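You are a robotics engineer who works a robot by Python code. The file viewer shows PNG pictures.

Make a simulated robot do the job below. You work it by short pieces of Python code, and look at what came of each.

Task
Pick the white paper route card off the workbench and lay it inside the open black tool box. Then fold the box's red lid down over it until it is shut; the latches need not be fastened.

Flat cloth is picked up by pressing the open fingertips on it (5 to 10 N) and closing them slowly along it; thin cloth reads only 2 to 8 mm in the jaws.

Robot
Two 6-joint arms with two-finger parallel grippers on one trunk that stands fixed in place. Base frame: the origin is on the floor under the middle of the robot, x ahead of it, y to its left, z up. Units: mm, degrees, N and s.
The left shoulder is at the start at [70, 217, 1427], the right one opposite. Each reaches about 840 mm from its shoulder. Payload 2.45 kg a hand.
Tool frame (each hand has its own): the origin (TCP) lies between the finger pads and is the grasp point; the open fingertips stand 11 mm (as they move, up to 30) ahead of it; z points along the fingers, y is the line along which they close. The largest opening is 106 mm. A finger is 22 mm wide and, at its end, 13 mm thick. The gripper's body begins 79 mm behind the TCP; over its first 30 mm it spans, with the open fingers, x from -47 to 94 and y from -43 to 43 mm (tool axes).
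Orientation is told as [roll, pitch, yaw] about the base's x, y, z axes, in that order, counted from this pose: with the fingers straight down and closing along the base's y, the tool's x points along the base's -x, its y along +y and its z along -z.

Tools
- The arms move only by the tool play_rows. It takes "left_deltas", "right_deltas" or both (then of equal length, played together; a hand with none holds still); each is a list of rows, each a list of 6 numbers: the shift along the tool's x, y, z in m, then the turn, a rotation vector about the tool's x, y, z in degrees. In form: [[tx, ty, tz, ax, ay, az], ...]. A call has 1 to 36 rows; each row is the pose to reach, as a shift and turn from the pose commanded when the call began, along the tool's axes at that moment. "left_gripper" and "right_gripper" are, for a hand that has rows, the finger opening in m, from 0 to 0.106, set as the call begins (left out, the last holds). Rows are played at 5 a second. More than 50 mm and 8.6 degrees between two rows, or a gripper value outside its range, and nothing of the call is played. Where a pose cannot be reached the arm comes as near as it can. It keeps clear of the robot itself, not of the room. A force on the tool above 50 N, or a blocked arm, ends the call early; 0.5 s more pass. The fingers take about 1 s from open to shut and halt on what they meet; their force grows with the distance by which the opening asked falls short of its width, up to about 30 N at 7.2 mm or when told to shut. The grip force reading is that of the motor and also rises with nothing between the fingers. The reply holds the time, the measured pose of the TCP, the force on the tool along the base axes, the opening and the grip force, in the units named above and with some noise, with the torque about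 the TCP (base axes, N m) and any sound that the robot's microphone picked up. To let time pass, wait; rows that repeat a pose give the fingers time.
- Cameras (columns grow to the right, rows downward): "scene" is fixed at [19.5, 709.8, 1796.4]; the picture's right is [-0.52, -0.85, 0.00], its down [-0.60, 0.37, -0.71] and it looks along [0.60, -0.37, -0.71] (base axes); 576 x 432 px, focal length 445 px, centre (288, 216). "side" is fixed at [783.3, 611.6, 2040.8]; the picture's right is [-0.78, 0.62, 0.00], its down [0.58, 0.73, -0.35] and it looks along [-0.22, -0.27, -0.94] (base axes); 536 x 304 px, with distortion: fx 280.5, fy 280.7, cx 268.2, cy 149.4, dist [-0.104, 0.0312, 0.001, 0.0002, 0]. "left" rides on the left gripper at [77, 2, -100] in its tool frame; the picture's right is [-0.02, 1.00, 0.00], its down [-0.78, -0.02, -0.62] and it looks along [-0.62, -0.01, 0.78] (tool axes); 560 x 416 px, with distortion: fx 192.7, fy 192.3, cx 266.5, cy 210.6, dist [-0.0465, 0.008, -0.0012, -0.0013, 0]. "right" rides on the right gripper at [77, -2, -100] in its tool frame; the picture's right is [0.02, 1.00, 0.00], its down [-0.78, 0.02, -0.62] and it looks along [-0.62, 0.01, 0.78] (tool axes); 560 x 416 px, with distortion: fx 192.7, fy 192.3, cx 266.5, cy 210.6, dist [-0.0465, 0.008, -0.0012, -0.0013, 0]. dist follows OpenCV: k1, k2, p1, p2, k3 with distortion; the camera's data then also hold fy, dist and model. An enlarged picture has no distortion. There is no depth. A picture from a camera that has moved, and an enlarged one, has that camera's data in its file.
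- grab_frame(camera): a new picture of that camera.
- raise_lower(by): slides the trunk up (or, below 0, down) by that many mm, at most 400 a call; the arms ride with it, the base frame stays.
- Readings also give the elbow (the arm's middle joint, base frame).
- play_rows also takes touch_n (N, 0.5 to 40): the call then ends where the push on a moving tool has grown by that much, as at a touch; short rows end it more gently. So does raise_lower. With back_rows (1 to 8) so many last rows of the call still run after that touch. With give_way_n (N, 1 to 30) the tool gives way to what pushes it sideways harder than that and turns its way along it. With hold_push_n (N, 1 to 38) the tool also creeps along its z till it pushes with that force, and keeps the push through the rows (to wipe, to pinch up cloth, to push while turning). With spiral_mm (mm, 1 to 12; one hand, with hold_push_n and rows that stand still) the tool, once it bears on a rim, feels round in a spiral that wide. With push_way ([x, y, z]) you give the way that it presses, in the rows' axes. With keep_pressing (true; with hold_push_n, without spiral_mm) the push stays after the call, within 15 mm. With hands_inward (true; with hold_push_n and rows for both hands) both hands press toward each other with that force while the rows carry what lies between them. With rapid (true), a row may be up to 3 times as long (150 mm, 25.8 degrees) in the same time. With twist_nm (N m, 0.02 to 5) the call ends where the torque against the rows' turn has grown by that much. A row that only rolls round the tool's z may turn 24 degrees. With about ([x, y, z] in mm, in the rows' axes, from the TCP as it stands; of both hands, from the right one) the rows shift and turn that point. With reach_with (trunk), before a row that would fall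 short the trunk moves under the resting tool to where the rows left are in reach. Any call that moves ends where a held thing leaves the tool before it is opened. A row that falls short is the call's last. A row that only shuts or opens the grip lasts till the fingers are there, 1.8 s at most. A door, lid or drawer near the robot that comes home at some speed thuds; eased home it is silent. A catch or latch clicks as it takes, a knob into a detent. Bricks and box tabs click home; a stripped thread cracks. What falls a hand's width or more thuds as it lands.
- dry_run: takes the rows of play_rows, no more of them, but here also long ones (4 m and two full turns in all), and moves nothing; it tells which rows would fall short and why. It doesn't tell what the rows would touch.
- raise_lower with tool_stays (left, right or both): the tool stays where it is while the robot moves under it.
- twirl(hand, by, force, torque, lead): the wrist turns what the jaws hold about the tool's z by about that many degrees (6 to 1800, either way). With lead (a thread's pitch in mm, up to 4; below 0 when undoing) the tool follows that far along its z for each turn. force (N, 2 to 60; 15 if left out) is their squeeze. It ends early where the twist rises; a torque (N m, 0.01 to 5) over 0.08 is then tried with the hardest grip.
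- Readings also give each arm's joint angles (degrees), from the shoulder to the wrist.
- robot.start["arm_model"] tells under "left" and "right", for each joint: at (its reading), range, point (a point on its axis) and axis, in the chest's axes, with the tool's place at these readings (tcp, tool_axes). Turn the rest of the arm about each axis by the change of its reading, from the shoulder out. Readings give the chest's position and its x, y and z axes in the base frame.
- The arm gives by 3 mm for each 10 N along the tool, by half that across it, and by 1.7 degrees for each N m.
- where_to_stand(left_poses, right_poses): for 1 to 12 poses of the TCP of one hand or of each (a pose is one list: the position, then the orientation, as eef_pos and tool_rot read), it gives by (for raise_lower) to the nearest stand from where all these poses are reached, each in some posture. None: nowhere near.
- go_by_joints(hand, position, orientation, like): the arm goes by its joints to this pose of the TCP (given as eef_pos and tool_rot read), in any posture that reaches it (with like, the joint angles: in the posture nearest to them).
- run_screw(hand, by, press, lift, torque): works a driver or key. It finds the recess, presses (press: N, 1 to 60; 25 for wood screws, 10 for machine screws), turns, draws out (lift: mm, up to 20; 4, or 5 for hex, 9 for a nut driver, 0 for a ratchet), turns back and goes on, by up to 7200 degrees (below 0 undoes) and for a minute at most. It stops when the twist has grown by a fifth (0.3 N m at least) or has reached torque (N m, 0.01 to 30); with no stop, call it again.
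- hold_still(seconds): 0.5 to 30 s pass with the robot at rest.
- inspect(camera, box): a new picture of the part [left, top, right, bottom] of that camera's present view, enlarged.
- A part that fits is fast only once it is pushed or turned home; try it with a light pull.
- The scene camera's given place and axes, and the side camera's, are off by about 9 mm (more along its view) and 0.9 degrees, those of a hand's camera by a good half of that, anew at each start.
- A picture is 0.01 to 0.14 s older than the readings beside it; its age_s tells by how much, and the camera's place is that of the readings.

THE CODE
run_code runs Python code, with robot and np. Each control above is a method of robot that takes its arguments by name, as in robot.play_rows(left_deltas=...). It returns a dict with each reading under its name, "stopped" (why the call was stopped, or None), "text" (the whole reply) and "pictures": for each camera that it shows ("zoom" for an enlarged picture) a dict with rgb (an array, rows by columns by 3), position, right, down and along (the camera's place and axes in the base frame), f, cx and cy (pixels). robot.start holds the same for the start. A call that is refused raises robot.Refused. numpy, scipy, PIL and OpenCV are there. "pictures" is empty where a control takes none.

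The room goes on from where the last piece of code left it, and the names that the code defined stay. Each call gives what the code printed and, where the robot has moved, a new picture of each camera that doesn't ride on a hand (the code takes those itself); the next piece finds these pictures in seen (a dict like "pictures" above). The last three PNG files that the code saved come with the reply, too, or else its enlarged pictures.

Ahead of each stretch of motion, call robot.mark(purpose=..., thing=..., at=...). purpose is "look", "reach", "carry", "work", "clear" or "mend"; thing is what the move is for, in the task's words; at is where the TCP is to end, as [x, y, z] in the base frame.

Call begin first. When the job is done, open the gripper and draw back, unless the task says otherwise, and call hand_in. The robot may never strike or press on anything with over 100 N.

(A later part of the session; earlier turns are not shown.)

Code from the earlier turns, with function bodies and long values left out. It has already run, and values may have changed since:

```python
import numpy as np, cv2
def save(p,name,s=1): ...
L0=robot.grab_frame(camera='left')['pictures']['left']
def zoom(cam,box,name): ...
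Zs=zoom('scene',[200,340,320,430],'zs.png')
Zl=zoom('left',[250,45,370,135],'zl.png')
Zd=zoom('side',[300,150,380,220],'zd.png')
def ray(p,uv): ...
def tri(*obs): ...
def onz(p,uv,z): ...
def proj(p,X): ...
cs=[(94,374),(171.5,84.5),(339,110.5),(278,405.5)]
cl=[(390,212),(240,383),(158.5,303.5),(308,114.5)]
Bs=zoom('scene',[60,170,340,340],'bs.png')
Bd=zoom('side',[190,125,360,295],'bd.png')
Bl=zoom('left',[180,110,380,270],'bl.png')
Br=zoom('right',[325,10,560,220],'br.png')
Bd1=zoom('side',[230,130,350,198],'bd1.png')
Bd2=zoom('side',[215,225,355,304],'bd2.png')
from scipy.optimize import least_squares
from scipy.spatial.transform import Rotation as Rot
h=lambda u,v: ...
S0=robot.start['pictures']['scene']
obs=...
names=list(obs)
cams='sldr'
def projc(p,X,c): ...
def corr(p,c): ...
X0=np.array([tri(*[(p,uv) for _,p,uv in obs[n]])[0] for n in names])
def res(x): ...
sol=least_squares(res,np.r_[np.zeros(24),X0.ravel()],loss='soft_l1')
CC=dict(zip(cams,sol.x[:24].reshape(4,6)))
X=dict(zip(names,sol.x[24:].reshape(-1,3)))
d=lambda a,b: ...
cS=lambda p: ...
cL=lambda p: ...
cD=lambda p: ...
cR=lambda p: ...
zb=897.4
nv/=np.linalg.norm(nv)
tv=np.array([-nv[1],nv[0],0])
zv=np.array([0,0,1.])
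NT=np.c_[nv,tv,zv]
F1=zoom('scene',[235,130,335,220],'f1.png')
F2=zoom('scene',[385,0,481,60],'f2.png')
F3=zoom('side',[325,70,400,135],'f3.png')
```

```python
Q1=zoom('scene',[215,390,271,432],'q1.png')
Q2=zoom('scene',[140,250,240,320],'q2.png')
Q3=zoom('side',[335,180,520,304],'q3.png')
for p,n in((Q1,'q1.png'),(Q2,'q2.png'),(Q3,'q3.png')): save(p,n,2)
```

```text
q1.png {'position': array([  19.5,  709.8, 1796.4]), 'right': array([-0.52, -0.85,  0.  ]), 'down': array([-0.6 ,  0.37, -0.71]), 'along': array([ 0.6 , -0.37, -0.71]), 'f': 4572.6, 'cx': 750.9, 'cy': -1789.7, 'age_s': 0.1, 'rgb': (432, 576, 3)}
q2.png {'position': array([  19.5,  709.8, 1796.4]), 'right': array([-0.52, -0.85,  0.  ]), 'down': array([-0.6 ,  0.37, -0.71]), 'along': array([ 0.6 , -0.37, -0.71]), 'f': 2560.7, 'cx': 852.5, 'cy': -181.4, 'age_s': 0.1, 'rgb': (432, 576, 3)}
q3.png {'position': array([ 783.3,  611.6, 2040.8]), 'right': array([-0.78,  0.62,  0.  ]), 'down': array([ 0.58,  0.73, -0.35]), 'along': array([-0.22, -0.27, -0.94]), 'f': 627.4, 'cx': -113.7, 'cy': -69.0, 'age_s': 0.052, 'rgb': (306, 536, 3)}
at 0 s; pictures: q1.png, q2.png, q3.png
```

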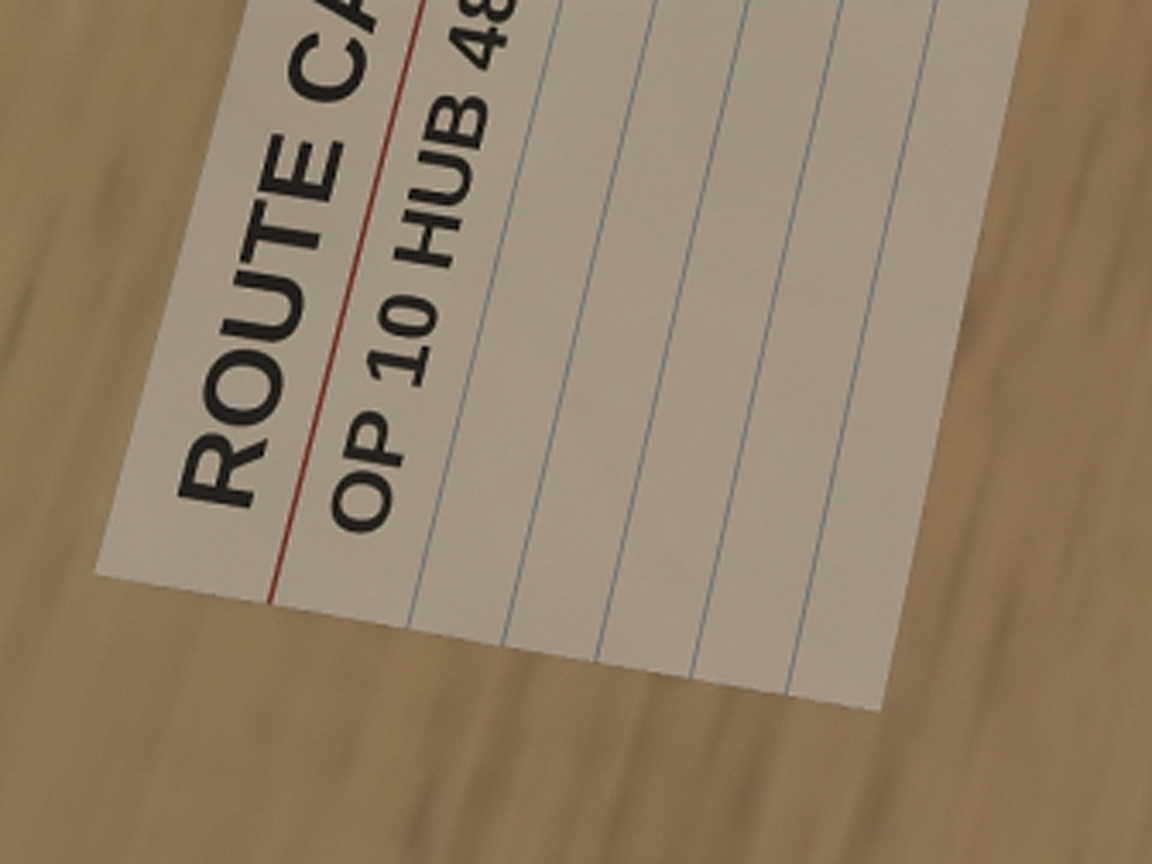

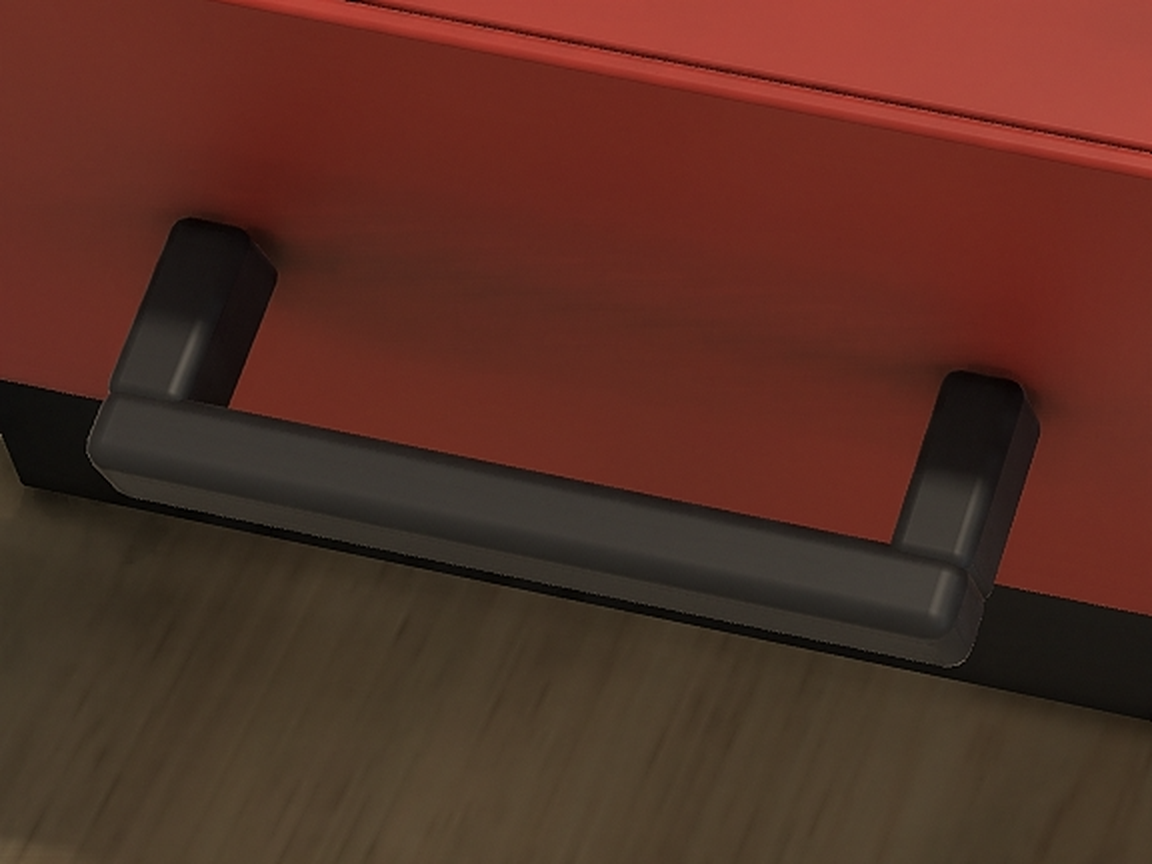

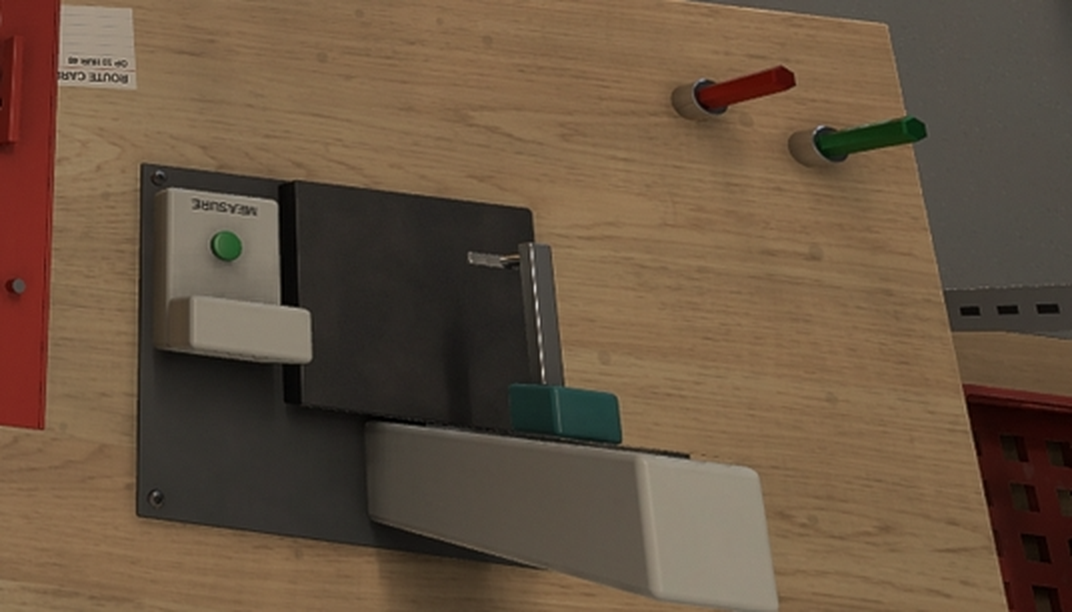

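```python
def T(*o):
    x,e=tri(*o);return (x@NT).round(1),e
print('handle corner',T((cS(Q2),h(955,638)),(cL(Bl),h(750,240))))
print('handle inner',T((cS(Q2),h(891,545)),(cL(Bl),h(757,293))))
print('probe arm',T((cD(Q3),h(535,243)),(cL(L0),h(1072,106))))
print('probe tip',T((cD(Q3),h(469,258)),(cL(L0),h(986,149))))
print('display',T((cD(Q3),h(190,352)),(cL(L0),h(797,311)),(cS(S0),h(190,751))),T((cD(Q3),h(312,362)),(cL(L0),h(866,263))))
print('column base',onz(cD(Q3),h(366,422),907)@NT,onz(cD(Q3),h(370,520),907)@NT)
print('lip',T((cS(Bs),h(583,326)),(cL(Bl),h(793,562)),(cD(Bd1),h(818,518))))
print('hinge',T((cR(Br),h(697,283)),(cD(Bd1),h(575,466))),T((cR(Br),h(756,535)),(cD(Bd2),h(566,93))))
# lid frame
hin=np.array([0,-45.6,1023.7])
er=((X['F']-X['I']+X['E']-X['J'])@NT);er[0]=0;er/=np.linalg.norm(er)
en=np.array([0,er[2],-er[1]])
print('open angle',np.degrees(np.arctan2(er[2],-er[1])),er,en)
for n in 'EFIJ':
    v=X[n]@NT-hin;print(n,v@er,v@en)
def onplane(p,uv,p0,nrm):
    o,d=ray(p,uv);o=o@NT;d=d@NT
    return o+d*((p0-o)@nrm)/(d@nrm)
for uv in[(178,216),(250,228),(279,272),(948,370),(1022,380),(1042,425)]:
    v=onplane(cS(Q2),h(*uv),X['F']@NT,en)-hin;print(uv,v[0],v@er,v@en)
# arm model
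AM=robot.start['arm_model']
def fk(q,side='left',chest=None,pts=False):
    m=AM[side];R=np.eye(3);t=np.zeros(3);P=[]
    for i in range(7):
        a=np.array(m['axis'][i]);p=np.array(m['point'][i]);P.append(R@p+t)
        if np.linalg.norm(a)<.5:continue
        Ri=Rot.from_rotvec(a/np.linalg.norm(a)*np.radians(q[i]-m['at'][i])).as_matrix()
        t=t+R@(p-Ri@p);R=R@Ri
    c=np.array(robot.start['chest position'] if chest is None else chest);Rc=np.array(robot.start['chest axes']).T
    pos=c+Rc@(R@np.array(m['tcp'])+t);Rt=Rc@R@np.array(m['tool_axes']).T
    if pts:return pos,Rt,[c+Rc@p for p in P]
    return pos,Rt
print(fk(robot.start['left_joint angles'],pts=True))
```

```text
handle corner (array([ 737.4,   67.5, 1102.6]), [1.2, 1.2])
handle inner (array([ 752.8,   56.7, 1110.1]), [0.9, 0.9])
probe arm (array([ 849.8,  424.4, 1109.4]), [1.3, 1.3])
probe tip (array([ 861.4,  395.2, 1072.2]), [0.8, 0.8])
display (array([948.6, 211. , 999.2]), [0.8, 2.4, 1.8]) (array([ 945.4,  303.6, 1003. ]), [0.2, 0.2])
column base [983.24 385.31 907.  ] [1056.5   384.71  907.  ]
lip (array([ 776.5,   20.2, 1239.7]), [1.2, 1.2, 0.1])
hinge (array([ 710.5,  -46. , 1024.7]), [0.6, 0.6]) (array([ 912.2,  -45.8, 1025.8]), [0.3, 0.3])
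open angle 105.35100919671028 [0.   0.26 0.96] [ 0.    0.96 -0.26]
E 210.886603294402 2.0424194553435497
F 211.33401601792303 45.58357613268996
I 2.3697225792958974 45.75856813392521
J 3.841473147797633 1.8674274541082638
(178, 216) 887.6516776485166 109.67128494294317 45.58357613268997
(250, 228) 874.2726020653546 110.82660236772895 45.583576132689984
(279, 272) 875.5302352341848 91.52320475769278 45.583576132689984
(948, 370) 752.2733977972673 109.31260534357554 45.583576132689885
(1022, 380) 739.1960877176425 111.59280672607522 45.58357613269002
(1042, 425) 739.6288989577401 91.45125977122585 45.583576132690034
(array([ 379.2 ,  451.81, 1404.58]), array([[-1.,  0.,  0.],
       [ 0.,  1.,  0.],
       [-0.,  0., -1.]]), [array([  69.9 ,  147.9 , 1426.42]), array([  69.9 ,  216.9 , 1426.48]), array([  60.11,  298.67, 1460.96]), array([  65.57,  489.43, 1549.6 ]), array([ 167.88,  495.21, 1581.44]), array([ 378.89,  451.42, 1621.59]), array([ 378.99,  451.52, 1566.58])])
at 0 s; pictures: none, as the robot has not moved
```

```python
from scipy.spatial.transform import Slerp
Rz0=np.diag([-1.,1,-1])
def rpy2R(r):return Rot.from_euler('xyz',r,degrees=True).as_matrix()@Rz0
def R2rpy(R):return Rot.from_matrix(R@Rz0.T).as_euler('xyz',degrees=True)
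W=lambda n,t,z:NT@np.array([n,t,z],float)
def Rp(pitch,yaw=0):
    a=np.radians(pitch);z=np.cos(a)*nv-np.sin(a)*zv;x=tv
    return Rot.from_euler('z',yaw,degrees=True).as_matrix()@np.c_[x,np.cross(z,x),z]
idx=[0,1,3,4,5,6]
def ik(p,R,q0,side='left',chest=None):
    rg=np.array(AM[side]['range'])[idx]
    def f(v):
        q=np.zeros(7);q[idx]=v;pp,RR=fk(q,side,chest)
        return np.r_[pp-p,3*np.degrees(Rot.from_matrix(RR@R.T).as_rotvec())]
    s=least_squares(f,np.clip(np.array(q0)[idx],rg[:,0]+.01,rg[:,1]-.01),bounds=(rg[:,0],rg[:,1]))
    q=np.zeros(7);q[idx]=s.x;return q,np.linalg.norm(s.fun)
def follow(poses,q,side='left',chest=None,every=1):
    for i,(p,R) in enumerate(poses):
        q,e=ik(p,R,q,side,chest)
        if i%every==0 or i==len(poses)-1 or e>1:
            P=fk(q,side,chest,True)[2]
            print(i,(p@NT).round(0),q.round(0),round(e,1),'elb',(P[3]@NT).round(0),'wr',(P[5]@NT).round(0))
    return q
def lin(a,b,n):
    s=Slerp([0,1],Rot.from_matrix([a[1],b[1]]))
    return [(a[0]+(b[0]-a[0])*u,s(u).as_matrix()) for u in np.linspace(0,1,n+1)[1:]]
st=(np.array(robot.start['left_eef_pos']),rpy2R(robot.start['left_tool_rot']))
hin=np.array([0,-46,1024.5])
def lidpose(th,a=50,n=790,r=105,hh=82,back=14):
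    t=np.radians(th);er=-np.cos(t)*tv+np.sin(t)*zv;en=np.sin(t)*tv+np.cos(t)*zv
    a=np.radians(a);z=np.sin(a)*nv-np.cos(a)*en;x=np.cos(a)*nv+np.sin(a)*en
    return NT@hin+n*nv+r*er+hh*en-back*z,np.c_[x,np.cross(z,x),z]
keys=[st,(W(708,140,927),Rp(90)),(W(603,140,927),Rp(90)),(W(500,128,897),Rp(0)),(W(537,128,897),Rp(0)),(W(480,60,1080),Rp(15)),(W(520,-170,1120),Rp(35)),(W(780,-172,962),Rp(45))]
q=np.array(robot.start['left_joint angles'])
for a,b in zip(keys,keys[1:]):
    q=follow(lin(a,b,9),q,every=2);print()
qq=q
for a in(40,55):
    print(a);follow([lidpose(th,a) for th in np.linspace(105,0,8)],qq)
```

```text
0 [ 605.   62. 1350.] [  24.   90.    0.  103.   96. -114.    9.] 3.3 elb [ 432.  296. 1438.] wr [ 608.   57. 1568.]
1 [ 618.   71. 1297.] [  15.   90.    0.  101.   93. -108.    1.] 14.4 elb [ 433.  295. 1434.] wr [ 633.   54. 1516.]
2 [ 631.   81. 1244.] [   6.   90.    0.   98.   91. -101.   -7.] 19.7 elb [ 434.  294. 1429.] wr [ 652.   58. 1462.]
3 [ 644.   91. 1191.] [ -3.  90.   0.  94.  90. -92. -16.] 19.2 elb [ 434.  294. 1425.] wr [ 666.   69. 1407.]
4 [ 657.  101. 1138.] [-12.  90.   0.  91.  90. -82. -24.] 13.2 elb [ 433.  295. 1420.] wr [ 672.   87. 1353.]
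5 [ 669.  111. 1086.] [-21.  90.   0.  89.  91. -70. -31.] 1.6 elb [ 432.  295. 1416.] wr [ 671.  109. 1302.]
6 [ 682.  120. 1033.] [ -5.  67.   0.  81.  68. -81. -44.] 0.0 elb [ 410.  285. 1309.] wr [ 682.  120. 1250.]
8 [708. 140. 927.] [ 11.  48.   0.  54.  49. -77. -72.] 0.0 elb [ 407.  214. 1238.] wr [ 708.  140. 1144.]

0 [696. 140. 927.] [  7.  50.   0.  59.  51. -76. -69.] 0.0 elb [ 399.  228. 1238.] wr [ 696.  140. 1144.]
2 [673. 140. 927.] [ -1.  52.   0.  67.  55. -75. -64.] 0.0 elb [ 387.  254. 1244.] wr [ 673.  140. 1144.]
4 [650. 140. 927.] [ -9.  56.   0.  74.  59. -72. -59.] 0.0 elb [ 378.  276. 1256.] wr [ 650.  140. 1144.]
6 [626. 140. 927.] [-16.  59.   0.  81.  62. -69. -53.] 0.0 elb [ 373.  296. 1272.] wr [ 626.  140. 1144.]
8 [603. 140. 927.] [-24.  63.   0.  87.  65. -65. -48.] 0.0 elb [ 371.  311. 1292.] wr [ 603.  140. 1144.]

0 [592. 139. 924.] [-37.  71.   0.  97.  56. -50. -31.] 0.0 elb [ 376.  328. 1330.] wr [ 554.  139. 1137.]
2 [569. 136. 917.] [-48.  64.   0. 108.  11. -46.   2.] 0.0 elb [ 339.  347. 1318.] wr [ 460.  136. 1105.]
4 [546. 133. 910.] [-47.  39.   0. 107. -33. -46.  10.] 0.0 elb [ 229.  342. 1246.] wr [ 380.  133. 1050.]
6 [523. 131. 904.] [-43.  20.   0.  95. -83. -44.  36.] 0.0 elb [ 153.  295. 1202.] wr [319. 131. 978.]
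8 [500. 128. 897.] [ -34.   10.    0.   72. -120.  -61.   63.] 0.0 elb [ 141.  238. 1166.] wr [283. 128. 897.]

0 [504. 128. 897.] [ -33.   10.    0.   72. -119.  -61.   63.] 0.0 elb [ 144.  238. 1166.] wr [287. 128. 897.]
2 [512. 128. 897.] [ -33.   11.    0.   71. -118.  -61.   62.] 0.0 elb [ 150.  238. 1164.] wr [295. 128. 897.]
4 [521. 128. 897.] [ -32.   12.    0.   71. -118.  -60.   62.] 0.0 elb [ 155.  238. 1163.] wr [304. 128. 897.]
6 [529. 128. 897.] [ -31.   12.    0.   70. -117.  -60.   62.] 0.0 elb [ 161.  237. 1162.] wr [312. 128. 897.]
8 [537. 128. 897.] [ -30.   13.    0.   70. -117.  -59.   62.] 0.0 elb [ 166.  236. 1161.] wr [320. 128. 897.]

0 [531. 120. 917.] [ -35.   13.    0.   79. -112.  -57.   56.] 0.0 elb [ 152.  252. 1171.] wr [314. 120. 924.]
2 [518. 105. 958.] [ -42.   14.    0.   96. -102.  -53.   43.] 0.0 elb [ 131.  276. 1193.] wr [302. 105. 977.]
4 [505.  90. 999.] [-48.  14.   0. 110. -93. -51.  31.] 0.0 elb [ 115.  293. 1212.] wr [ 291.   90. 1030.]
6 [ 493.   75. 1039.] [-53.  13.   0. 122. -84. -51.  18.] 0.0 elb [  99.  302. 1227.] wr [ 280.   75. 1083.]
8 [ 480.   60. 1080.] [-56.  10.   0. 133. -76. -50.   5.] 0.0 elb [  78.  299. 1238.] wr [ 270.   60. 1136.]

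0 [ 484.   34. 1084.] [-51.   2.   0. 134. -72. -46.  -7.] 0.0 elb [  58.  263. 1218.] wr [ 277.   34. 1149.]
2 [ 493.  -17. 1093.] [-42. -14.   0. 135. -64. -41. -30.] 0.0 elb [  30.  173. 1192.] wr [ 292.  -17. 1173.]
4 [ 502.  -68. 1102.] [-32. -23.   0. 133. -57. -44. -47.] 6.7 elb [  36.  106. 1178.] wr [ 312.  -60. 1197.]
5 [ 507.  -93. 1107.] [-26. -23.   0. 131. -52. -49. -53.] 13.9 elb [  53.   89. 1168.] wr [ 327.  -79. 1209.]
6 [ 511. -119. 1111.] [-20. -23.   0. 129. -49. -54. -57.] 19.9 elb [  73.   70. 1159.] wr [ 342.  -99. 1223.]
7 [ 516. -144. 1116.] [-14. -23.   0. 127. -48. -60. -59.] 24.7 elb [  94.   49. 1154.] wr [ 357. -121. 1237.]
8 [ 520. -170. 1120.] [ -8. -23.   0. 123. -47. -66. -60.] 28.2 elb [ 116.   27. 1151.] wr [ 371. -145. 1250.]

0 [ 549. -170. 1102.] [ -5. -23.   0. 116. -54. -64. -54.] 2.3 elb [ 124.   18. 1151.] wr [ 376. -168. 1231.]
2 [ 607. -171. 1067.] [  3.  -7.   0. 105. -42. -69. -46.] 0.0 elb [ 208.   48. 1133.] wr [ 436. -171. 1202.]
4 [ 664. -171. 1032.] [ 10.   3.   0.  91. -33. -66. -41.] 0.0 elb [ 271.   55. 1139.] wr [ 500. -171. 1173.]
6 [ 722. -172.  997.] [ 20.   8.   0.  73. -28. -59. -38.] 0.0 elb [ 322.   44. 1159.] wr [ 563. -172. 1144.]
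8 [ 780. -172.  962.] [ 34.  11.   0.  46. -26. -47. -36.] 0.0 elb [ 375.   13. 1199.] wr [ 627. -172. 1115.]

40
0 [ 781.   71. 1102.] [ -6.  49.   0.  50.  13.  55. -39.] 0.1 elb [ 369.  258. 1231.] wr [ 641.  231. 1059.]
1 [ 781.   47. 1130.] [-21.  63.   0.  70.  27.  37. -52.] 0.0 elb [ 376.  306. 1290.] wr [ 642.  213. 1129.]
2 [ 781.   16. 1150.] [-35.  83.   0.  83.  60.  26. -77.] 0.0 elb [ 414.  311. 1381.] wr [ 642.  177. 1193.]
3 [ 781.  -18. 1162.] [ -32.   90.    0.   90.   84.   10. -105.] 5.1 elb [ 431.  297. 1411.] wr [ 645.  124. 1241.]
4 [ 781.  -55. 1164.] [-40. 111.   0.  95. -25. -12.  16.] 0.0 elb [ 464.  236. 1489.] wr [ 642.   63. 1282.]
5 [ 781.  -91. 1157.] [-48. 132.   0.  93.  11. -15.  -7.] 0.0 elb [ 478.  143. 1537.] wr [ 642.   -7. 1301.]
6 [ 781. -123. 1141.] [-55. 147.   0.  87.  48. -16. -37.] 5.8 elb [ 474.   62. 1544.] wr [ 642.  -71. 1302.]
7 [ 781. -151. 1117.] [-57. 147.   0.  86.  48. -14. -46.] 52.6 elb [ 477.   59. 1536.] wr [ 644.  -68. 1290.]
55
0 [ 779.   68. 1103.] [ -18.   52.    0.   70. -132.  -39.  112.] 0.0 elb [ 347.  291. 1243.] wr [ 601.  188. 1070.]
1 [ 779.   44. 1130.] [ -28.   65.    0.   84. -105.  -30.   84.] 0.0 elb [ 370.  318. 1300.] wr [ 601.  169. 1129.]
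2 [ 779.   14. 1149.] [-34.  79.   0.  93. -71. -28.  51.] 0.0 elb [ 404.  316. 1363.] wr [ 601.  134. 1181.]
3 [ 779.  -21. 1160.] [-25.  77.   0.  99. -28. -23.  -6.] 0.0 elb [ 407.  310. 1355.] wr [ 601.   87. 1223.]
4 [ 779.  -57. 1162.] [ -7.  59.   0. 101.  11. -35. -75.] 0.0 elb [ 392.  278. 1273.] wr [ 601.   31. 1250.]
5 [ 779.  -92. 1155.] [   7.   42.    0.   98.    8.  -53. -105.] 0.0 elb [ 383.  204. 1209.] wr [ 601.  -30. 1263.]
6 [ 779. -124. 1139.] [  17.   27.    0.   92.   -6.  -62. -123.] 0.0 elb [ 372.  124. 1181.] wr [ 601.  -92. 1259.]
7 [ 779. -151. 1115.] [  24.   16.    0.   81.  -23.  -65. -134.] 0.0 elb [ 362.   58. 1177.] wr [ 601. -151. 1239.]
at 0 s; pictures: none, as the robot has not moved
```

```python
def boxd(P,lo,hi):
    d=np.maximum(np.array(lo)-P,P-np.array(hi));return np.linalg.norm(np.maximum(d,0),axis=1)+np.minimum(d.max(1),0)
def grid(lo,hi,s=12):
    g=np.meshgrid(*[np.linspace(a,b,max(2,int((b-a)/s)+1)) for a,b in zip(lo,hi)]);return np.stack([x.ravel() for x in g],1)
def tipz(g):return 30-19*(g/106.)**2
def body(gap,card=False):
    tz=tipz(gap);L=[grid([-47,-43,-135],[47,43,-79]),grid([40,-24,-140],[112,24,-85])]
    for s in(1,-1):
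        L+=[grid([-11,gap/2,tz-28],[11,gap/2+13,tz],7)*[1,s,1],grid([-13,gap/2,-79],[13,gap/2+24,tz-28])*[1,s,1]]
    if card:L.append(grid([-64,-.1,10],[64,.1,86]))
    return np.vstack(L)
def obst(P,th=105.3):
    t=np.radians(th);er=np.array([0,-np.cos(t),np.sin(t)]);en=np.array([0,np.sin(t),np.cos(t)])
    Q=np.c_[P[:,0],(P-hin)@er,(P-hin)@en]
    walls=np.min([boxd(P,[611,-257,897],[615,-49,1024]),boxd(P,[1007,-257,897],[1011,-49,1024]),boxd(P,[611,-257,897],[1011,-253,1024]),boxd(P,[611,-53,897],[1011,-49,1024])],0)
    return dict(lid=boxd(Q,[611,2,0],[1011,222,46]),hdl=boxd(Q,[737,93,46],[887,116,88]),box=walls,bench=boxd(P,[573,-1000,850],[1200,900,897]),gauge=np.min([boxd(P,[795,200,897],[1080,560,1003]),boxd(P,[845,385,897],[1080,480,1350])],0))
def clear(q,gap,card=False,th=105.3,chest=None):
    p,R,J=fk(q,'left',chest,True)
    P=(body(gap,card)@R.T+p)@NT;o1=obst(P,th)
    A=np.vstack([np.linspace(J[1],J[3],8),np.linspace(J[3],J[5],10),np.linspace(J[5],J[6],3)])@NT;o2=obst(A,th)
    return {k:(int(o1[k].min()),int(o2[k].min()-58)) for k in o1}
q0=np.array(robot.start['left_joint angles'])
for tgt in[(W(680,165,1020),Rp(90)),(W(660,160,1010),Rp(90)),(W(700,150,1000),Rp(90))]:
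    q1,e=ik(*tgt,[0,55,0,70,55,-77,-60]);print(q1,e)
    for u in np.linspace(0,1,11):
        q=q0+(q1-q0)*u;p,R=fk(q);print((p@NT).round(0),(R[:,2]@NT).round(2),clear(q,106))
```

```text
[-18.53  77.26   0.    78.72  81.22 -69.37 -56.84] 9.480281455347245e-13
[ 588.   52. 1405.] [ 0.  0. -1.] {'lid': (163, 273), 'hdl': (292, 409), 'box': (377, 494), 'bench': (496, 587), 'gauge': (350, 415)}
[ 611.   48. 1376.] [ 0.   -0.03 -1.  ] {'lid': (131, 243), 'hdl': (254, 374), 'box': (347, 465), 'bench': (466, 582), 'gauge': (334, 389)}
[ 633.   48. 1344.] [ 0.   -0.05 -1.  ] {'lid': (97, 212), 'hdl': (217, 338), 'box': (316, 435), 'bench': (433, 550), 'gauge': (322, 363)}
[ 652.   50. 1310.] [ 0.   -0.07 -1.  ] {'lid': (62, 179), 'hdl': (179, 300), 'box': (283, 402), 'bench': (398, 516), 'gauge': (311, 338)}
[ 668.   55. 1272.] [ 0.   -0.08 -1.  ] {'lid': (26, 145), 'hdl': (142, 261), 'box': (249, 368), 'bench': (361, 478), 'gauge': (286, 314)}
[ 681.   64. 1233.] [ 0.   -0.09 -1.  ] {'lid': (-8, 109), 'hdl': (105, 222), 'box': (215, 333), 'bench': (322, 439), 'gauge': (245, 293)}
[ 690.   77. 1192.] [ 0.01 -0.08 -1.  ] {'lid': (-9, 73), 'hdl': (68, 184), 'box': (185, 299), 'bench': (281, 398), 'gauge': (204, 272)}
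[ 695.   94. 1149.] [ 0.01 -0.07 -1.  ] {'lid': (1, 39), 'hdl': (35, 146), 'box': (163, 267), 'bench': (239, 355), 'gauge': (161, 255)}
[ 695.  114. 1106.] [ 0.01 -0.05 -1.  ] {'lid': (10, 19), 'hdl': (42, 111), 'box': (158, 240), 'bench': (197, 312), 'gauge': (118, 235)}
[ 690.  138. 1063.] [ 0.   -0.03 -1.  ] {'lid': (40, 27), 'hdl': (40, 83), 'box': (172, 219), 'bench': (154, 269), 'gauge': (78, 194)}
[ 680.  165. 1020.] [ 0.  0. -1.] {'lid': (77, 50), 'hdl': (50, 72), 'box': (183, 208), 'bench': (111, 227), 'gauge': (54, 157)}
[-31.25  86.36   0.    83.56  90.3  -58.57 -52.61] 3.602287394283207e-13
[ 588.   52. 1405.] [ 0.  0. -1.] {'lid': (163, 273), 'hdl': (292, 409), 'box': (377, 494), 'bench': (496, 587), 'gauge': (350, 415)}
[ 608.   45. 1371.] [-0.01 -0.02 -1.  ] {'lid': (128, 239), 'hdl': (250, 371), 'box': (343, 460), 'bench': (461, 578), 'gauge': (338, 391)}
[ 627.   41. 1336.] [-0.01 -0.04 -1.  ] {'lid': (91, 203), 'hdl': (208, 331), 'box': (307, 425), 'bench': (425, 542), 'gauge': (330, 368)}
[ 643.   41. 1298.] [-0.02 -0.06 -1.  ] {'lid': (52, 165), 'hdl': (166, 289), 'box': (270, 388), 'bench': (386, 504), 'gauge': (320, 346)}
[ 657.   44. 1258.] [-0.02 -0.07 -1.  ] {'lid': (11, 127), 'hdl': (125, 248), 'box': (233, 350), 'bench': (346, 464), 'gauge': (280, 325)}
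[ 667.   52. 1216.] [-0.02 -0.07 -1.  ] {'lid': (-10, 90), 'hdl': (86, 206), 'box': (196, 313), 'bench': (304, 422), 'gauge': (239, 305)}
[ 673.   65. 1174.] [-0.02 -0.07 -1.  ] {'lid': (-12, 52), 'hdl': (47, 167), 'box': (164, 278), 'bench': (263, 380), 'gauge': (199, 286)}
[ 676.   82. 1132.] [-0.01 -0.06 -1.  ] {'lid': (-18, 17), 'hdl': (16, 131), 'box': (143, 246), 'bench': (221, 338), 'gauge': (158, 272)}
[ 675.  104. 1090.] [-0.01 -0.05 -1.  ] {'lid': (0, 1), 'hdl': (32, 98), 'box': (142, 220), 'bench': (180, 296), 'gauge': (120, 231)}
[ 670.  130. 1049.] [-0.01 -0.03 -1.  ] {'lid': (35, 20), 'hdl': (31, 76), 'box': (162, 203), 'bench': (140, 255), 'gauge': (88, 193)}
[ 660.  160. 1010.] [ 0.  0. -1.] {'lid': (75, 45), 'hdl': (55, 74), 'box': (174, 198), 'bench': (101, 217), 'gauge': (68, 161)}
[ -0.83  61.89   0.    70.16  63.58 -80.02 -62.77] 2.2096867796823992e-13
[ 588.   52. 1405.] [ 0.  0. -1.] {'lid': (163, 273), 'hdl': (292, 409), 'box': (377, 494), 'bench': (496, 587), 'gauge': (350, 415)}
[ 617.   53. 1381.] [ 0.02 -0.04 -1.  ] {'lid': (135, 249), 'hdl': (259, 379), 'box': (352, 472), 'bench': (471, 580), 'gauge': (327, 384)}
[ 645.   56. 1353.] [ 0.04 -0.08 -1.  ] {'lid': (105, 223), 'hdl': (226, 346), 'box': (325, 446), 'bench': (443, 559), 'gauge': (308, 353)}
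[ 670.   62. 1321.] [ 0.05 -0.1  -0.99] {'lid': (73, 193), 'hdl': (193, 310), 'box': (295, 417), 'bench': (411, 526), 'gauge': (292, 322)}
[ 691.   69. 1284.] [ 0.06 -0.11 -0.99] {'lid': (39, 160), 'hdl': (159, 272), 'box': (262, 384), 'bench': (375, 490), 'gauge': (271, 294)}
[ 708.   79. 1244.] [ 0.06 -0.12 -0.99] {'lid': (2, 124), 'hdl': (122, 233), 'box': (228, 349), 'bench': (333, 449), 'gauge': (244, 269)}
[ 720.   91. 1200.] [ 0.06 -0.11 -0.99] {'lid': (1, 85), 'hdl': (82, 192), 'box': (196, 313), 'bench': (288, 405), 'gauge': (202, 250)}
[ 725.  104. 1153.] [ 0.06 -0.09 -0.99] {'lid': (7, 49), 'hdl': (47, 149), 'box': (170, 276), 'bench': (241, 358), 'gauge': (156, 235)}
[ 724.  118. 1103.] [ 0.05 -0.07 -1.  ] {'lid': (16, 24), 'hdl': (47, 106), 'box': (159, 241), 'bench': (192, 309), 'gauge': (108, 223)}
[ 716.  134. 1052.] [ 0.03 -0.04 -1.  ] {'lid': (40, 26), 'hdl': (29, 67), 'box': (166, 209), 'bench': (141, 258), 'gauge': (64, 176)}
[ 700.  150. 1000.] [ 0.  0. -1.] {'lid': (68, 35), 'hdl': (34, 43), 'box': (161, 184), 'bench': (91, 207), 'gauge': (43, 133)}
at 0 s; pictures: none, as the robot has not moved
```

```python
def rows(poses,cur):
    return [list((cur[1].T@(p-cur[0]))/1000)+list(np.degrees(Rot.from_matrix(cur[1].T@R).as_rotvec())) for p,R in poses]
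def bez(P,u):
    P=[np.array(p,float) for p in P]
    while len(P)>1:P=[a+(b-a)*u for a,b in zip(P,P[1:])]
    return P[0]
def steps(poses,cur):
    L=[cur]+list(poses)
    return max(np.linalg.norm(a[0]-b[0]) for a,b in zip(L,L[1:])),max(np.degrees(Rot.from_matrix(a[1].T@b[1]).magnitude()) for a,b in zip(L,L[1:]))
ease=lambda u:0.35*u+0.65*u*u*(3-2*u)
sl=Slerp([0,1],Rot.from_matrix([st[1],Rp(90)]))
path=[(bez([st[0],W(590,190,1320),W(660,170,1100),W(708,140,945)],u),sl(min(1,u*1.5)).as_matrix()) for u in ease(np.linspace(0,1,19)[1:])]
print(steps(path,st))
print(robot.dry_run(left_deltas=rows(path,st))['text'])
q=q0
for p,R in path:
    q,e=ik(p,R,q);print((p@NT).round(0),q.round(0),round(e,1),clear(q,60))
print(robot.where_to_stand(left_poses=[list(p)+list(R2rpy(R)) for p,R in keys[1:5]+keys[7:]+[lidpose(105,55),lidpose(0,55)]])['text'])
```

```text
(np.float64(39.352560534907354), np.float64(4.962839019413804))
left hand would fall short: row 2, 3, 4, 5, 6, 7, 8, 9, 10, 11, 12, 13, 14, 15, 16, 17, 18 (row 2: joint 5 at its end (1 is at the shoulder); short by 7.0 mm and 1.0 degrees; another posture of the arm reaches the last pose; with reach_with the robot looks for a place from which the rows are in reach)
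[ 592.   62. 1396.] [  19.  107.    0.  103.  111. -105.   11.] 0.0 {'lid': (139, 265), 'hdl': (275, 400), 'box': (358, 487), 'bench': (475, 577), 'gauge': (358, 397)}
[ 593.   76. 1386.] [  26.   96.    0.  103.  102. -115.   10.] 4.3 {'lid': (132, 258), 'hdl': (268, 391), 'box': (352, 481), 'bench': (466, 533), 'gauge': (347, 372)}
[ 594.   91. 1372.] [  23.   97.    0.  101.  102. -115.    5.] 16.1 {'lid': (124, 247), 'hdl': (257, 378), 'box': (344, 470), 'bench': (454, 535), 'gauge': (335, 367)}
[ 596.  107. 1353.] [  20.   97.    0.   99.  100. -115.   -1.] 28.3 {'lid': (110, 232), 'hdl': (241, 358), 'box': (332, 455), 'bench': (437, 533), 'gauge': (321, 356)}
[ 600.  122. 1330.] [  16.   95.    0.   96.   98. -115.   -8.] 39.4 {'lid': (92, 211), 'hdl': (218, 333), 'box': (316, 434), 'bench': (414, 525), 'gauge': (307, 337)}
[ 606.  135. 1303.] [  14.   93.    0.   93.   95. -115.  -16.] 48.1 {'lid': (71, 185), 'hdl': (190, 302), 'box': (298, 409), 'bench': (385, 510), 'gauge': (292, 312)}
[ 613.  146. 1272.] [  10.   90.    0.   90.   91. -114.  -24.] 53.7 {'lid': (55, 155), 'hdl': (159, 268), 'box': (278, 379), 'bench': (350, 480), 'gauge': (264, 288)}
[ 622.  154. 1238.] [   4.   90.    0.   87.   91. -108.  -31.] 55.3 {'lid': (53, 120), 'hdl': (127, 231), 'box': (255, 347), 'bench': (311, 442), 'gauge': (238, 266)}
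[ 631.  159. 1201.] [  -3.   90.    0.   85.   91. -101.  -39.] 52.5 {'lid': (49, 86), 'hdl': (98, 194), 'box': (233, 314), 'bench': (270, 401), 'gauge': (199, 250)}
[ 642.  161. 1163.] [ -9.  90.   0.  83.  92. -93. -46.] 45.5 {'lid': (31, 57), 'hdl': (81, 158), 'box': (216, 284), 'bench': (230, 362), 'gauge': (160, 239)}
[ 653.  162. 1125.] [-16.  90.   0.  82.  93. -84. -52.] 35.0 {'lid': (36, 38), 'hdl': (70, 127), 'box': (202, 258), 'bench': (192, 324), 'gauge': (127, 232)}
[ 664.  160. 1089.] [-22.  90.   0.  82.  94. -74. -54.] 21.7 {'lid': (43, 32), 'hdl': (55, 101), 'box': (195, 236), 'bench': (158, 290), 'gauge': (101, 212)}
[ 674.  157. 1054.] [-27.  90.   0.  82.  94. -65. -54.] 6.6 {'lid': (57, 38), 'hdl': (43, 84), 'box': (188, 219), 'bench': (130, 259), 'gauge': (85, 186)}
[ 684.  153. 1023.] [-13.  73.   0.  78.  76. -74. -57.] 0.0 {'lid': (65, 39), 'hdl': (38, 64), 'box': (173, 200), 'bench': (102, 230), 'gauge': (71, 160)}
[692. 149. 996.] [ -4.  63.   0.  72.  65. -79. -61.] 0.0 {'lid': (68, 35), 'hdl': (32, 44), 'box': (159, 181), 'bench': (75, 203), 'gauge': (61, 135)}
[699. 145. 974.] [  2.  57.   0.  67.  58. -79. -65.] 0.0 {'lid': (70, 36), 'hdl': (29, 29), 'box': (150, 166), 'bench': (53, 181), 'gauge': (59, 115)}
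[704. 142. 957.] [  6.  53.   0.  62.  54. -79. -68.] 0.0 {'lid': (72, 38), 'hdl': (30, 21), 'box': (144, 155), 'bench': (35, 163), 'gauge': (57, 100)}
[708. 140. 945.] [  9.  51.   0.  58.  51. -78. -70.] 0.0 {'lid': (73, 39), 'hdl': (31, 18), 'box': (141, 148), 'bench': (24, 152), 'gauge': (50, 90)}
by: None
at 0 s; pictures: scene, side
```

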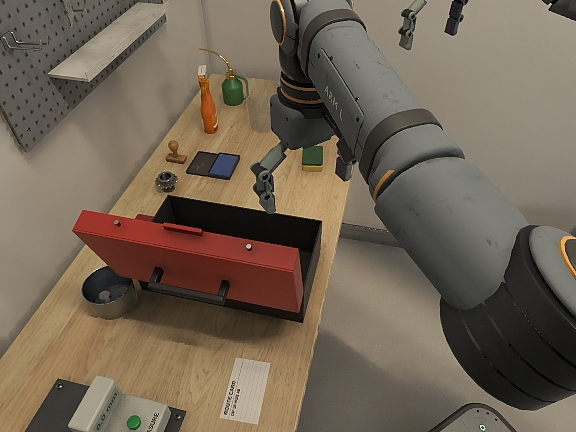

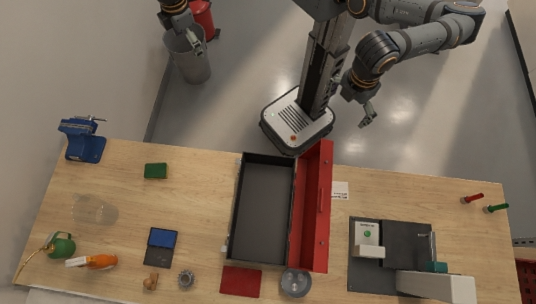

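```python
P6=lambda pr:[float(x) for x in list(pr[0])+list(R2rpy(pr[1]))]
for k in keys[1:]+[lidpose(th,a) for a in(50,60) for th in(105,80,55,30,0)]:
    print((k[0]@NT).round(0),np.round(P6(k)[3:]),robot.where_to_stand(left_poses=[P6(k)])['text'])
```

```text
[708. 140. 927.] [  0.   0. -45.] by: -200.0
[603. 140. 927.] [  0.   0. -45.] by: 0.0
[500. 128. 897.] [ 90.   0. -45.] by: -100.0
[537. 128. 897.] [ 90.   0. -45.] by: -100.0
[ 480.   60. 1080.] [ 75.   0. -45.] by: 0.0
[ 520. -170. 1120.] [ 55.   0. -45.] by: None
[ 780. -172.  962.] [ 45.   0. -45.] by: -300.0
[ 779.   69. 1102.] [100. -11. -86.] by: 0.0
[ 779.   25. 1144.] [ 84.   8. -86.] by: 0.0
[ 779.  -32. 1163.] [ 66.  26. -91.] by: 0.0
[ 779.  -91. 1156.] [  42.   42. -104.] by: 0.0
[ 779. -151. 1115.] [   0.   50. -135.] by: -100.0
[ 778.   67. 1103.] [ 98. -13. -76.] by: 0.0
[ 778.   23. 1143.] [ 85.   9. -75.] by: 0.0
[ 778.  -33. 1162.] [ 71.  30. -80.] by: 0.0
[ 778.  -92. 1154.] [ 49.  49. -94.] by: 0.0
[ 778. -151. 1114.] [   0.   60. -135.] by: -100.0
at 0 s; pictures: scene, side
```

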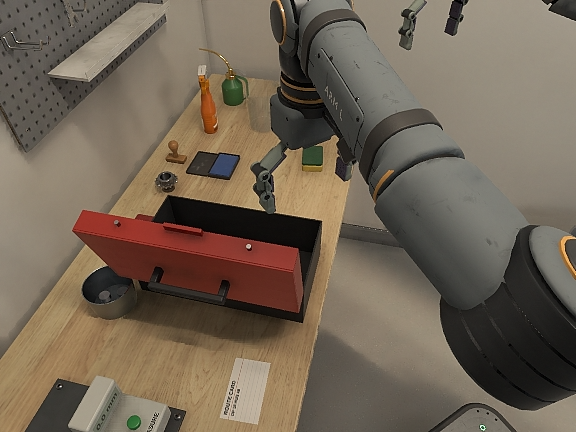

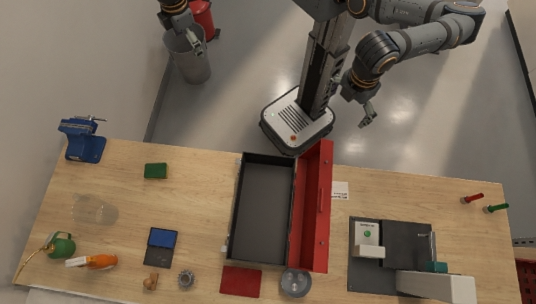

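```python
for k in keys[1:]+[lidpose(th,55) for th in(105,0)]:
    print((k[0]@NT).round(0),robot.dry_run(left_deltas=rows([k],st))['text'])
print(robot.where_to_stand(left_poses=[P6(k) for k in keys[1:5]])['text'])
for dz in(0,-50,-100,-200,-300):
    ch=np.array(robot.start['chest position'])+[0,0,dz];print('dz',dz)
    for k,s in zip([keys[1],keys[2],keys[4],keys[7],lidpose(105,55),lidpose(75,55),lidpose(0,55)],[[11,48,0,54,49,-77,-72],[-24,63,0,87,65,-65,-48],[-30,13,0,70,-117,-59,62],[34,11,0,46,-26,-47,-36],[-18,52,0,70,-132,-39,112],[-34,79,0,93,-71,-28,51],[24,16,0,81,-23,-65,-134]]):
        follow([k],s,chest=ch)
```

```text
[708. 140. 927.] left hand would fall short: row 1 (row 1: joint 5 at its end (1 is at the shoulder); short by 448.0 mm and 41.0 degrees; another posture of the arm reaches the last pose; with reach_with the robot looks for a place from which the rows are in reach)
[603. 140. 927.] left hand would fall short: row 1 (row 1: joint 5 at its end (1 is at the shoulder); short by 448.0 mm and 42.0 degrees; another posture of the arm reaches the last pose; with reach_with the robot looks for a place from which the rows are in reach)
[500. 128. 897.] left hand would fall short: row 1 (row 1: joint 5 at its end (1 is at the shoulder); short by 493.0 mm and 93.0 degrees; another posture of the arm reaches the last pose; with reach_with the robot looks for a place from which the rows are in reach)
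[537. 128. 897.] left hand would fall short: row 1 (row 1: joint 5 at its end (1 is at the shoulder); short by 488.0 mm and 93.0 degrees; another posture of the arm reaches the last pose; with reach_with the robot looks for a place from which the rows are in reach)
[ 480.   60. 1080.] left hand would fall short: row 1 (row 1: joint 5 at its end (1 is at the shoulder); short by 315.0 mm and 79.0 degrees; another posture of the arm reaches the last pose; with reach_with the robot looks for a place from which the rows are in reach)
[ 520. -170. 1120.] left hand would fall short: row 1 (row 1: joint 2 at its end (1 is at the shoulder); short by 201.0 mm and 38.0 degrees; no clear posture reaches the last pose from here; it does with the tool turned by [-12.0, -12.0, -25.0] degrees about the base axes; with reach_with the robot looks for a place from which the rows are in reach)
[ 780. -172.  962.] left hand would fall short: row 1 (row 1: joint 2 at its end (1 is at the shoulder); short by 250.0 mm and 30.0 degrees; another posture of the arm reaches the last pose; with reach_with the robot looks for a place from which the rows are in reach)
[ 779.   68. 1103.] left hand would fall short: row 1 (row 1: joint 5 at its end (1 is at the shoulder); short by 328.0 mm and 106.0 degrees; another posture of the arm reaches the last pose; with reach_with the robot looks for a place from which the rows are in reach)
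[ 779. -151. 1115.] left hand would fall short: row 1 (row 1: joint 2 at its end (1 is at the shoulder); short by 257.0 mm and 91.0 degrees; another posture of the arm reaches the last pose; with reach_with the robot looks for a place from which the rows are in reach)
by: 0.0
dz 0
0 [708. 140. 927.] [ 11.  48.   0.  54.  49. -77. -72.] 0.0 elb [ 407.  214. 1238.] wr [ 708.  140. 1144.]
0 [603. 140. 927.] [-24.  63.   0.  87.  65. -65. -48.] 0.0 elb [ 371.  311. 1292.] wr [ 603.  140. 1144.]
0 [537. 128. 897.] [ -30.   13.    0.   70. -117.  -59.   62.] 0.0 elb [ 166.  236. 1161.] wr [320. 128. 897.]
0 [ 780. -172.  962.] [ 34.  11.   0.  46. -26. -47. -36.] 0.0 elb [ 375.   13. 1199.] wr [ 627. -172. 1115.]
0 [ 779.   68. 1103.] [ -18.   52.    0.   70. -132.  -39.  112.] 0.0 elb [ 347.  291. 1243.] wr [ 601.  188. 1070.]
0 [ 779.   14. 1149.] [-34.  79.   0.  93. -71. -28.  51.] 0.0 elb [ 404.  316. 1363.] wr [ 601.  134. 1181.]
0 [ 779. -151. 1115.] [  24.   16.    0.   81.  -23.  -65. -134.] 0.0 elb [ 362.   58. 1177.] wr [ 601. -151. 1239.]
dz -50
0 [708. 140. 927.] [  6.  55.   0.  64.  56. -81. -66.] 0.0 elb [ 409.  244. 1210.] wr [ 708.  140. 1144.]
0 [603. 140. 927.] [-42.  90.   0.  93.  87. -49. -41.] 4.2 elb [ 428.  299. 1357.] wr [ 607.  136. 1142.]
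0 [537. 128. 897.] [ -38.   17.    0.   86. -108.  -57.   53.] 0.0 elb [ 154.  273. 1134.] wr [320. 128. 897.]
0 [ 780. -172.  962.] [ 31.  12.   0.  59. -21. -57. -42.] 0.0 elb [ 371.   25. 1142.] wr [ 627. -172. 1115.]
0 [ 779.   68. 1103.] [ -29.   65.    0.   81. -108.  -41.  101.] 0.0 elb [ 368.  320. 1253.] wr [ 601.  188. 1070.]
0 [ 779.   14. 1149.] [-39.  90.   0.  95. -63. -39.  54.] 22.7 elb [ 429.  299. 1358.] wr [ 607.  121. 1154.]
0 [ 779. -151. 1115.] [  27.   17.    0.   86.  -20.  -72. -138.] 0.0 elb [ 374.   55. 1136.] wr [ 601. -151. 1239.]
dz -100
0 [708. 140. 927.] [  2.  63.   0.  71.  64. -84. -62.] 0.0 elb [ 414.  268. 1192.] wr [ 708.  140. 1144.]
0 [603. 140. 927.] [-33.  90.   0.  93.  89. -63. -42.] 25.1 elb [ 430.  298. 1310.] wr [ 631.  115. 1134.]
0 [537. 128. 897.] [-45.  21.   0. 100. -99. -58.  44.] 0.0 elb [ 154.  306. 1111.] wr [320. 128. 897.]
0 [ 780. -172.  962.] [ 31.  13.   0.  68. -18. -65. -46.] 0.0 elb [ 375.   30. 1093.] wr [ 627. -172. 1115.]
0 [ 779.   68. 1103.] [-50.  90.   0.  87. -79. -60.  97.] 7.6 elb [ 426.  301. 1304.] wr [ 605.  186. 1060.]
0 [ 779.   14. 1149.] [-34.  90.   0.  97. -57. -40.  47.] 46.5 elb [ 430.  298. 1310.] wr [ 612.  101. 1128.]
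0 [ 779. -151. 1115.] [  31.   18.    0.   90.  -18.  -78. -142.] 0.0 elb [ 388.   48. 1098.] wr [ 601. -151. 1239.]
dz -200
0 [708. 140. 927.] [-10.  87.   0.  80.  89. -79. -55.] 0.0 elb [ 431.  296. 1205.] wr [ 708.  140. 1144.]
0 [603. 140. 927.] [-16.  90.   0.  93.  90. -87. -42.] 51.5 elb [ 433.  295. 1218.] wr [ 663.   85. 1129.]
0 [537. 128. 897.] [-59.  42.   0. 123. -77. -73.  33.] 0.0 elb [ 219.  369. 1088.] wr [320. 128. 897.]
0 [ 780. -172.  962.] [ 35.  15.   0.  78. -15. -79. -52.] 0.0 elb [ 393.   26. 1010.] wr [ 627. -172. 1115.]
0 [ 779.   68. 1103.] [-41.  90.   0.  86. -81. -63.  98.] 54.9 elb [ 429.  299. 1207.] wr [636. 167. 997.]
0 [ 779.   14. 1149.] [-11.  90.   0. 107.  -5. -45.  -6.] 79.8 elb [ 433.  294. 1221.] wr [ 606.   27. 1161.]
0 [ 779. -151. 1115.] [  42.   19.    0.   92.  -17.  -89. -149.] 0.0 elb [ 418.   23. 1036.] wr [ 601. -151. 1239.]
dz -300
0 [708. 140. 927.] [  3.  90.   0.  80.  90. -94. -55.] 5.4 elb [ 434.  294. 1128.] wr [ 716.  136. 1144.]
0 [603. 140. 927.] [   2.   90.    0.   93.   92. -107.  -42.] 59.2 elb [ 434.  294. 1127.] wr [ 673.   76. 1138.]
0 [537. 128. 897.] [ -66.   74.    0.  138.  -57. -107.   33.] 25.7 elb [ 359.  352. 1066.] wr [319.  95. 872.]
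0 [ 780. -172.  962.] [ 45.  16.   0.  82. -14. -91. -58.] 0.0 elb [418.   7. 944.] wr [ 627. -172. 1115.]
0 [ 779.   68. 1103.] [-29.  90.   0.  83. -85. -60. 101.] 92.8 elb [ 431.  297. 1112.] wr [676. 148. 961.]
0 [ 779.   14. 1149.] [ 21.  90.   0.  99.  59. -51. -70.] 70.3 elb [ 432.  295. 1137.] wr [ 630.   66. 1251.]
0 [ 779. -151. 1115.] [  56.   17.    0.   88.  -18.  -97. -156.] 0.0 elb [444. -11. 993.] wr [ 601. -151. 1239.]
at 0 s; pictures: scene, side
```

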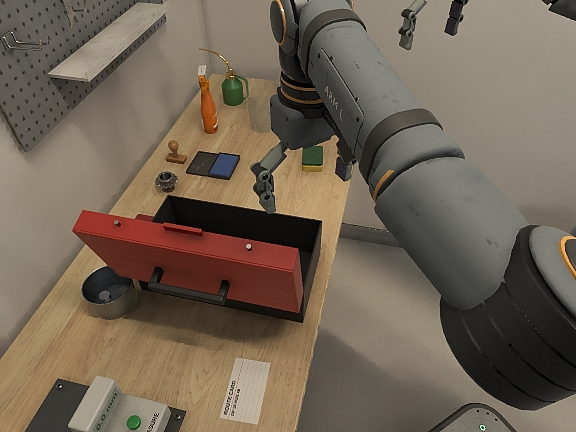

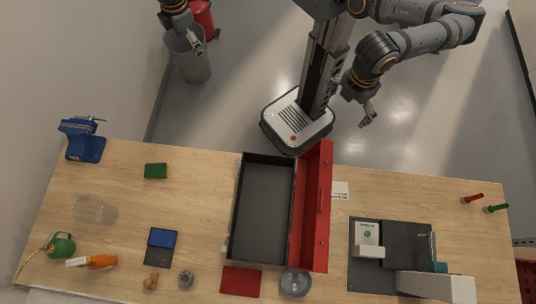

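```python
def minclear(q,gap,**k):
    c=clear(q,gap,**k);return min(min(v) for v in c.values())
out=[]
for n in(560,600,640,680):
  for t in(160,200,240):
    for z in(970,1000):
      for tilt in(0,15,25):
        R=Rot.from_rotvec(nv*np.radians(tilt)).as_matrix()@Rp(90)
        q1,e=ik(W(n,t,z),R,[0,55,0,70,55,-77,-60])
        if e>.5 or q1[1]>78:continue
        m=[min(minclear(q0+(q1-q0)*u,g) for u in np.linspace(0.2,1,13)) for g in(106,0)]
        out.append((m,n,t,z,tilt,q1.round(0)))
for o in sorted(out,key=lambda o:-o[0][0])[:25]:print(o)
```

```text
([19, 22], 680, 240, 970, 25, array([ -3.,  56.,   0.,  69.,  37., -88., -60.]))
([17, 23], 680, 240, 1000, 25, array([ -6.,  62.,   0.,  74.,  43., -89., -57.]))
([3, 16], 680, 240, 970, 15, array([-10.,  64.,   0.,  70.,  55., -78., -61.]))
([2, 5], 680, 200, 1000, 15, array([ -7.,  64.,   0.,  76.,  54., -85., -56.]))
([1, 10], 680, 200, 970, 15, array([ -4.,  58.,   0.,  71.,  47., -84., -59.]))
([0, 0], 640, 240, 1000, 25, array([-24.,  75.,   0.,  85.,  57., -82., -44.]))
([-1, 1], 640, 240, 970, 25, array([-17.,  64.,   0.,  81.,  47., -85., -49.]))
([-1, -1], 680, 200, 970, 25, array([  3.,  51.,   0.,  69.,  30., -93., -60.]))
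([-1, 13], 680, 240, 1000, 15, array([-17.,  72.,   0.,  74.,  64., -77., -57.]))
([-4, 0], 680, 200, 970, 0, array([-15.,  68.,   0.,  70.,  74., -69., -65.]))
([-6, -6], 680, 200, 1000, 25, array([  1.,  55.,   0.,  74.,  35., -95., -57.]))
([-7, 1], 680, 240, 970, 0, array([-22.,  73.,   0.,  67.,  83., -63., -70.]))
([-8, -8], 680, 160, 970, 15, array([  3.,  52.,   0.,  72.,  40., -89., -59.]))
([-8, -8], 680, 160, 1000, 15, array([  1.,  57.,   0.,  76.,  45., -92., -56.]))
([-9, -9], 640, 240, 970, 15, array([-31.,  77.,   0.,  82.,  69., -67., -49.]))
([-9, -2], 680, 160, 970, 0, array([ -7.,  62.,   0.,  72.,  65., -75., -62.]))
([-10, -5], 640, 200, 970, 15, array([-19.,  67.,   0.,  83.,  57., -78., -49.]))
([-13, -13], 600, 240, 970, 25, array([-34.,  76.,   0.,  91.,  58., -76., -37.]))
([-13, -13], 640, 200, 1000, 25, array([-12.,  63.,   0.,  86.,  45., -93., -47.]))
([-14, -14], 640, 200, 970, 25, array([ -9.,  56.,   0.,  81.,  38., -92., -50.]))
([-14, -6], 680, 160, 1000, 0, array([-12.,  69.,   0.,  76.,  73., -73., -58.]))
([-15, -15], 640, 160, 970, 15, array([-10.,  58.,   0.,  84.,  48., -87., -49.]))
([-16, -16], 640, 160, 1000, 15, array([-13.,  65.,   0.,  88.,  55., -87., -45.]))
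([-19, -19], 600, 200, 1000, 25, array([-28.,  75.,   0.,  96.,  57., -84., -34.]))
([-21, -21], 640, 160, 970, 0, array([-25.,  74.,   0.,  84.,  77., -63., -52.]))
at 0 s; pictures: none, as the robot has not moved
```

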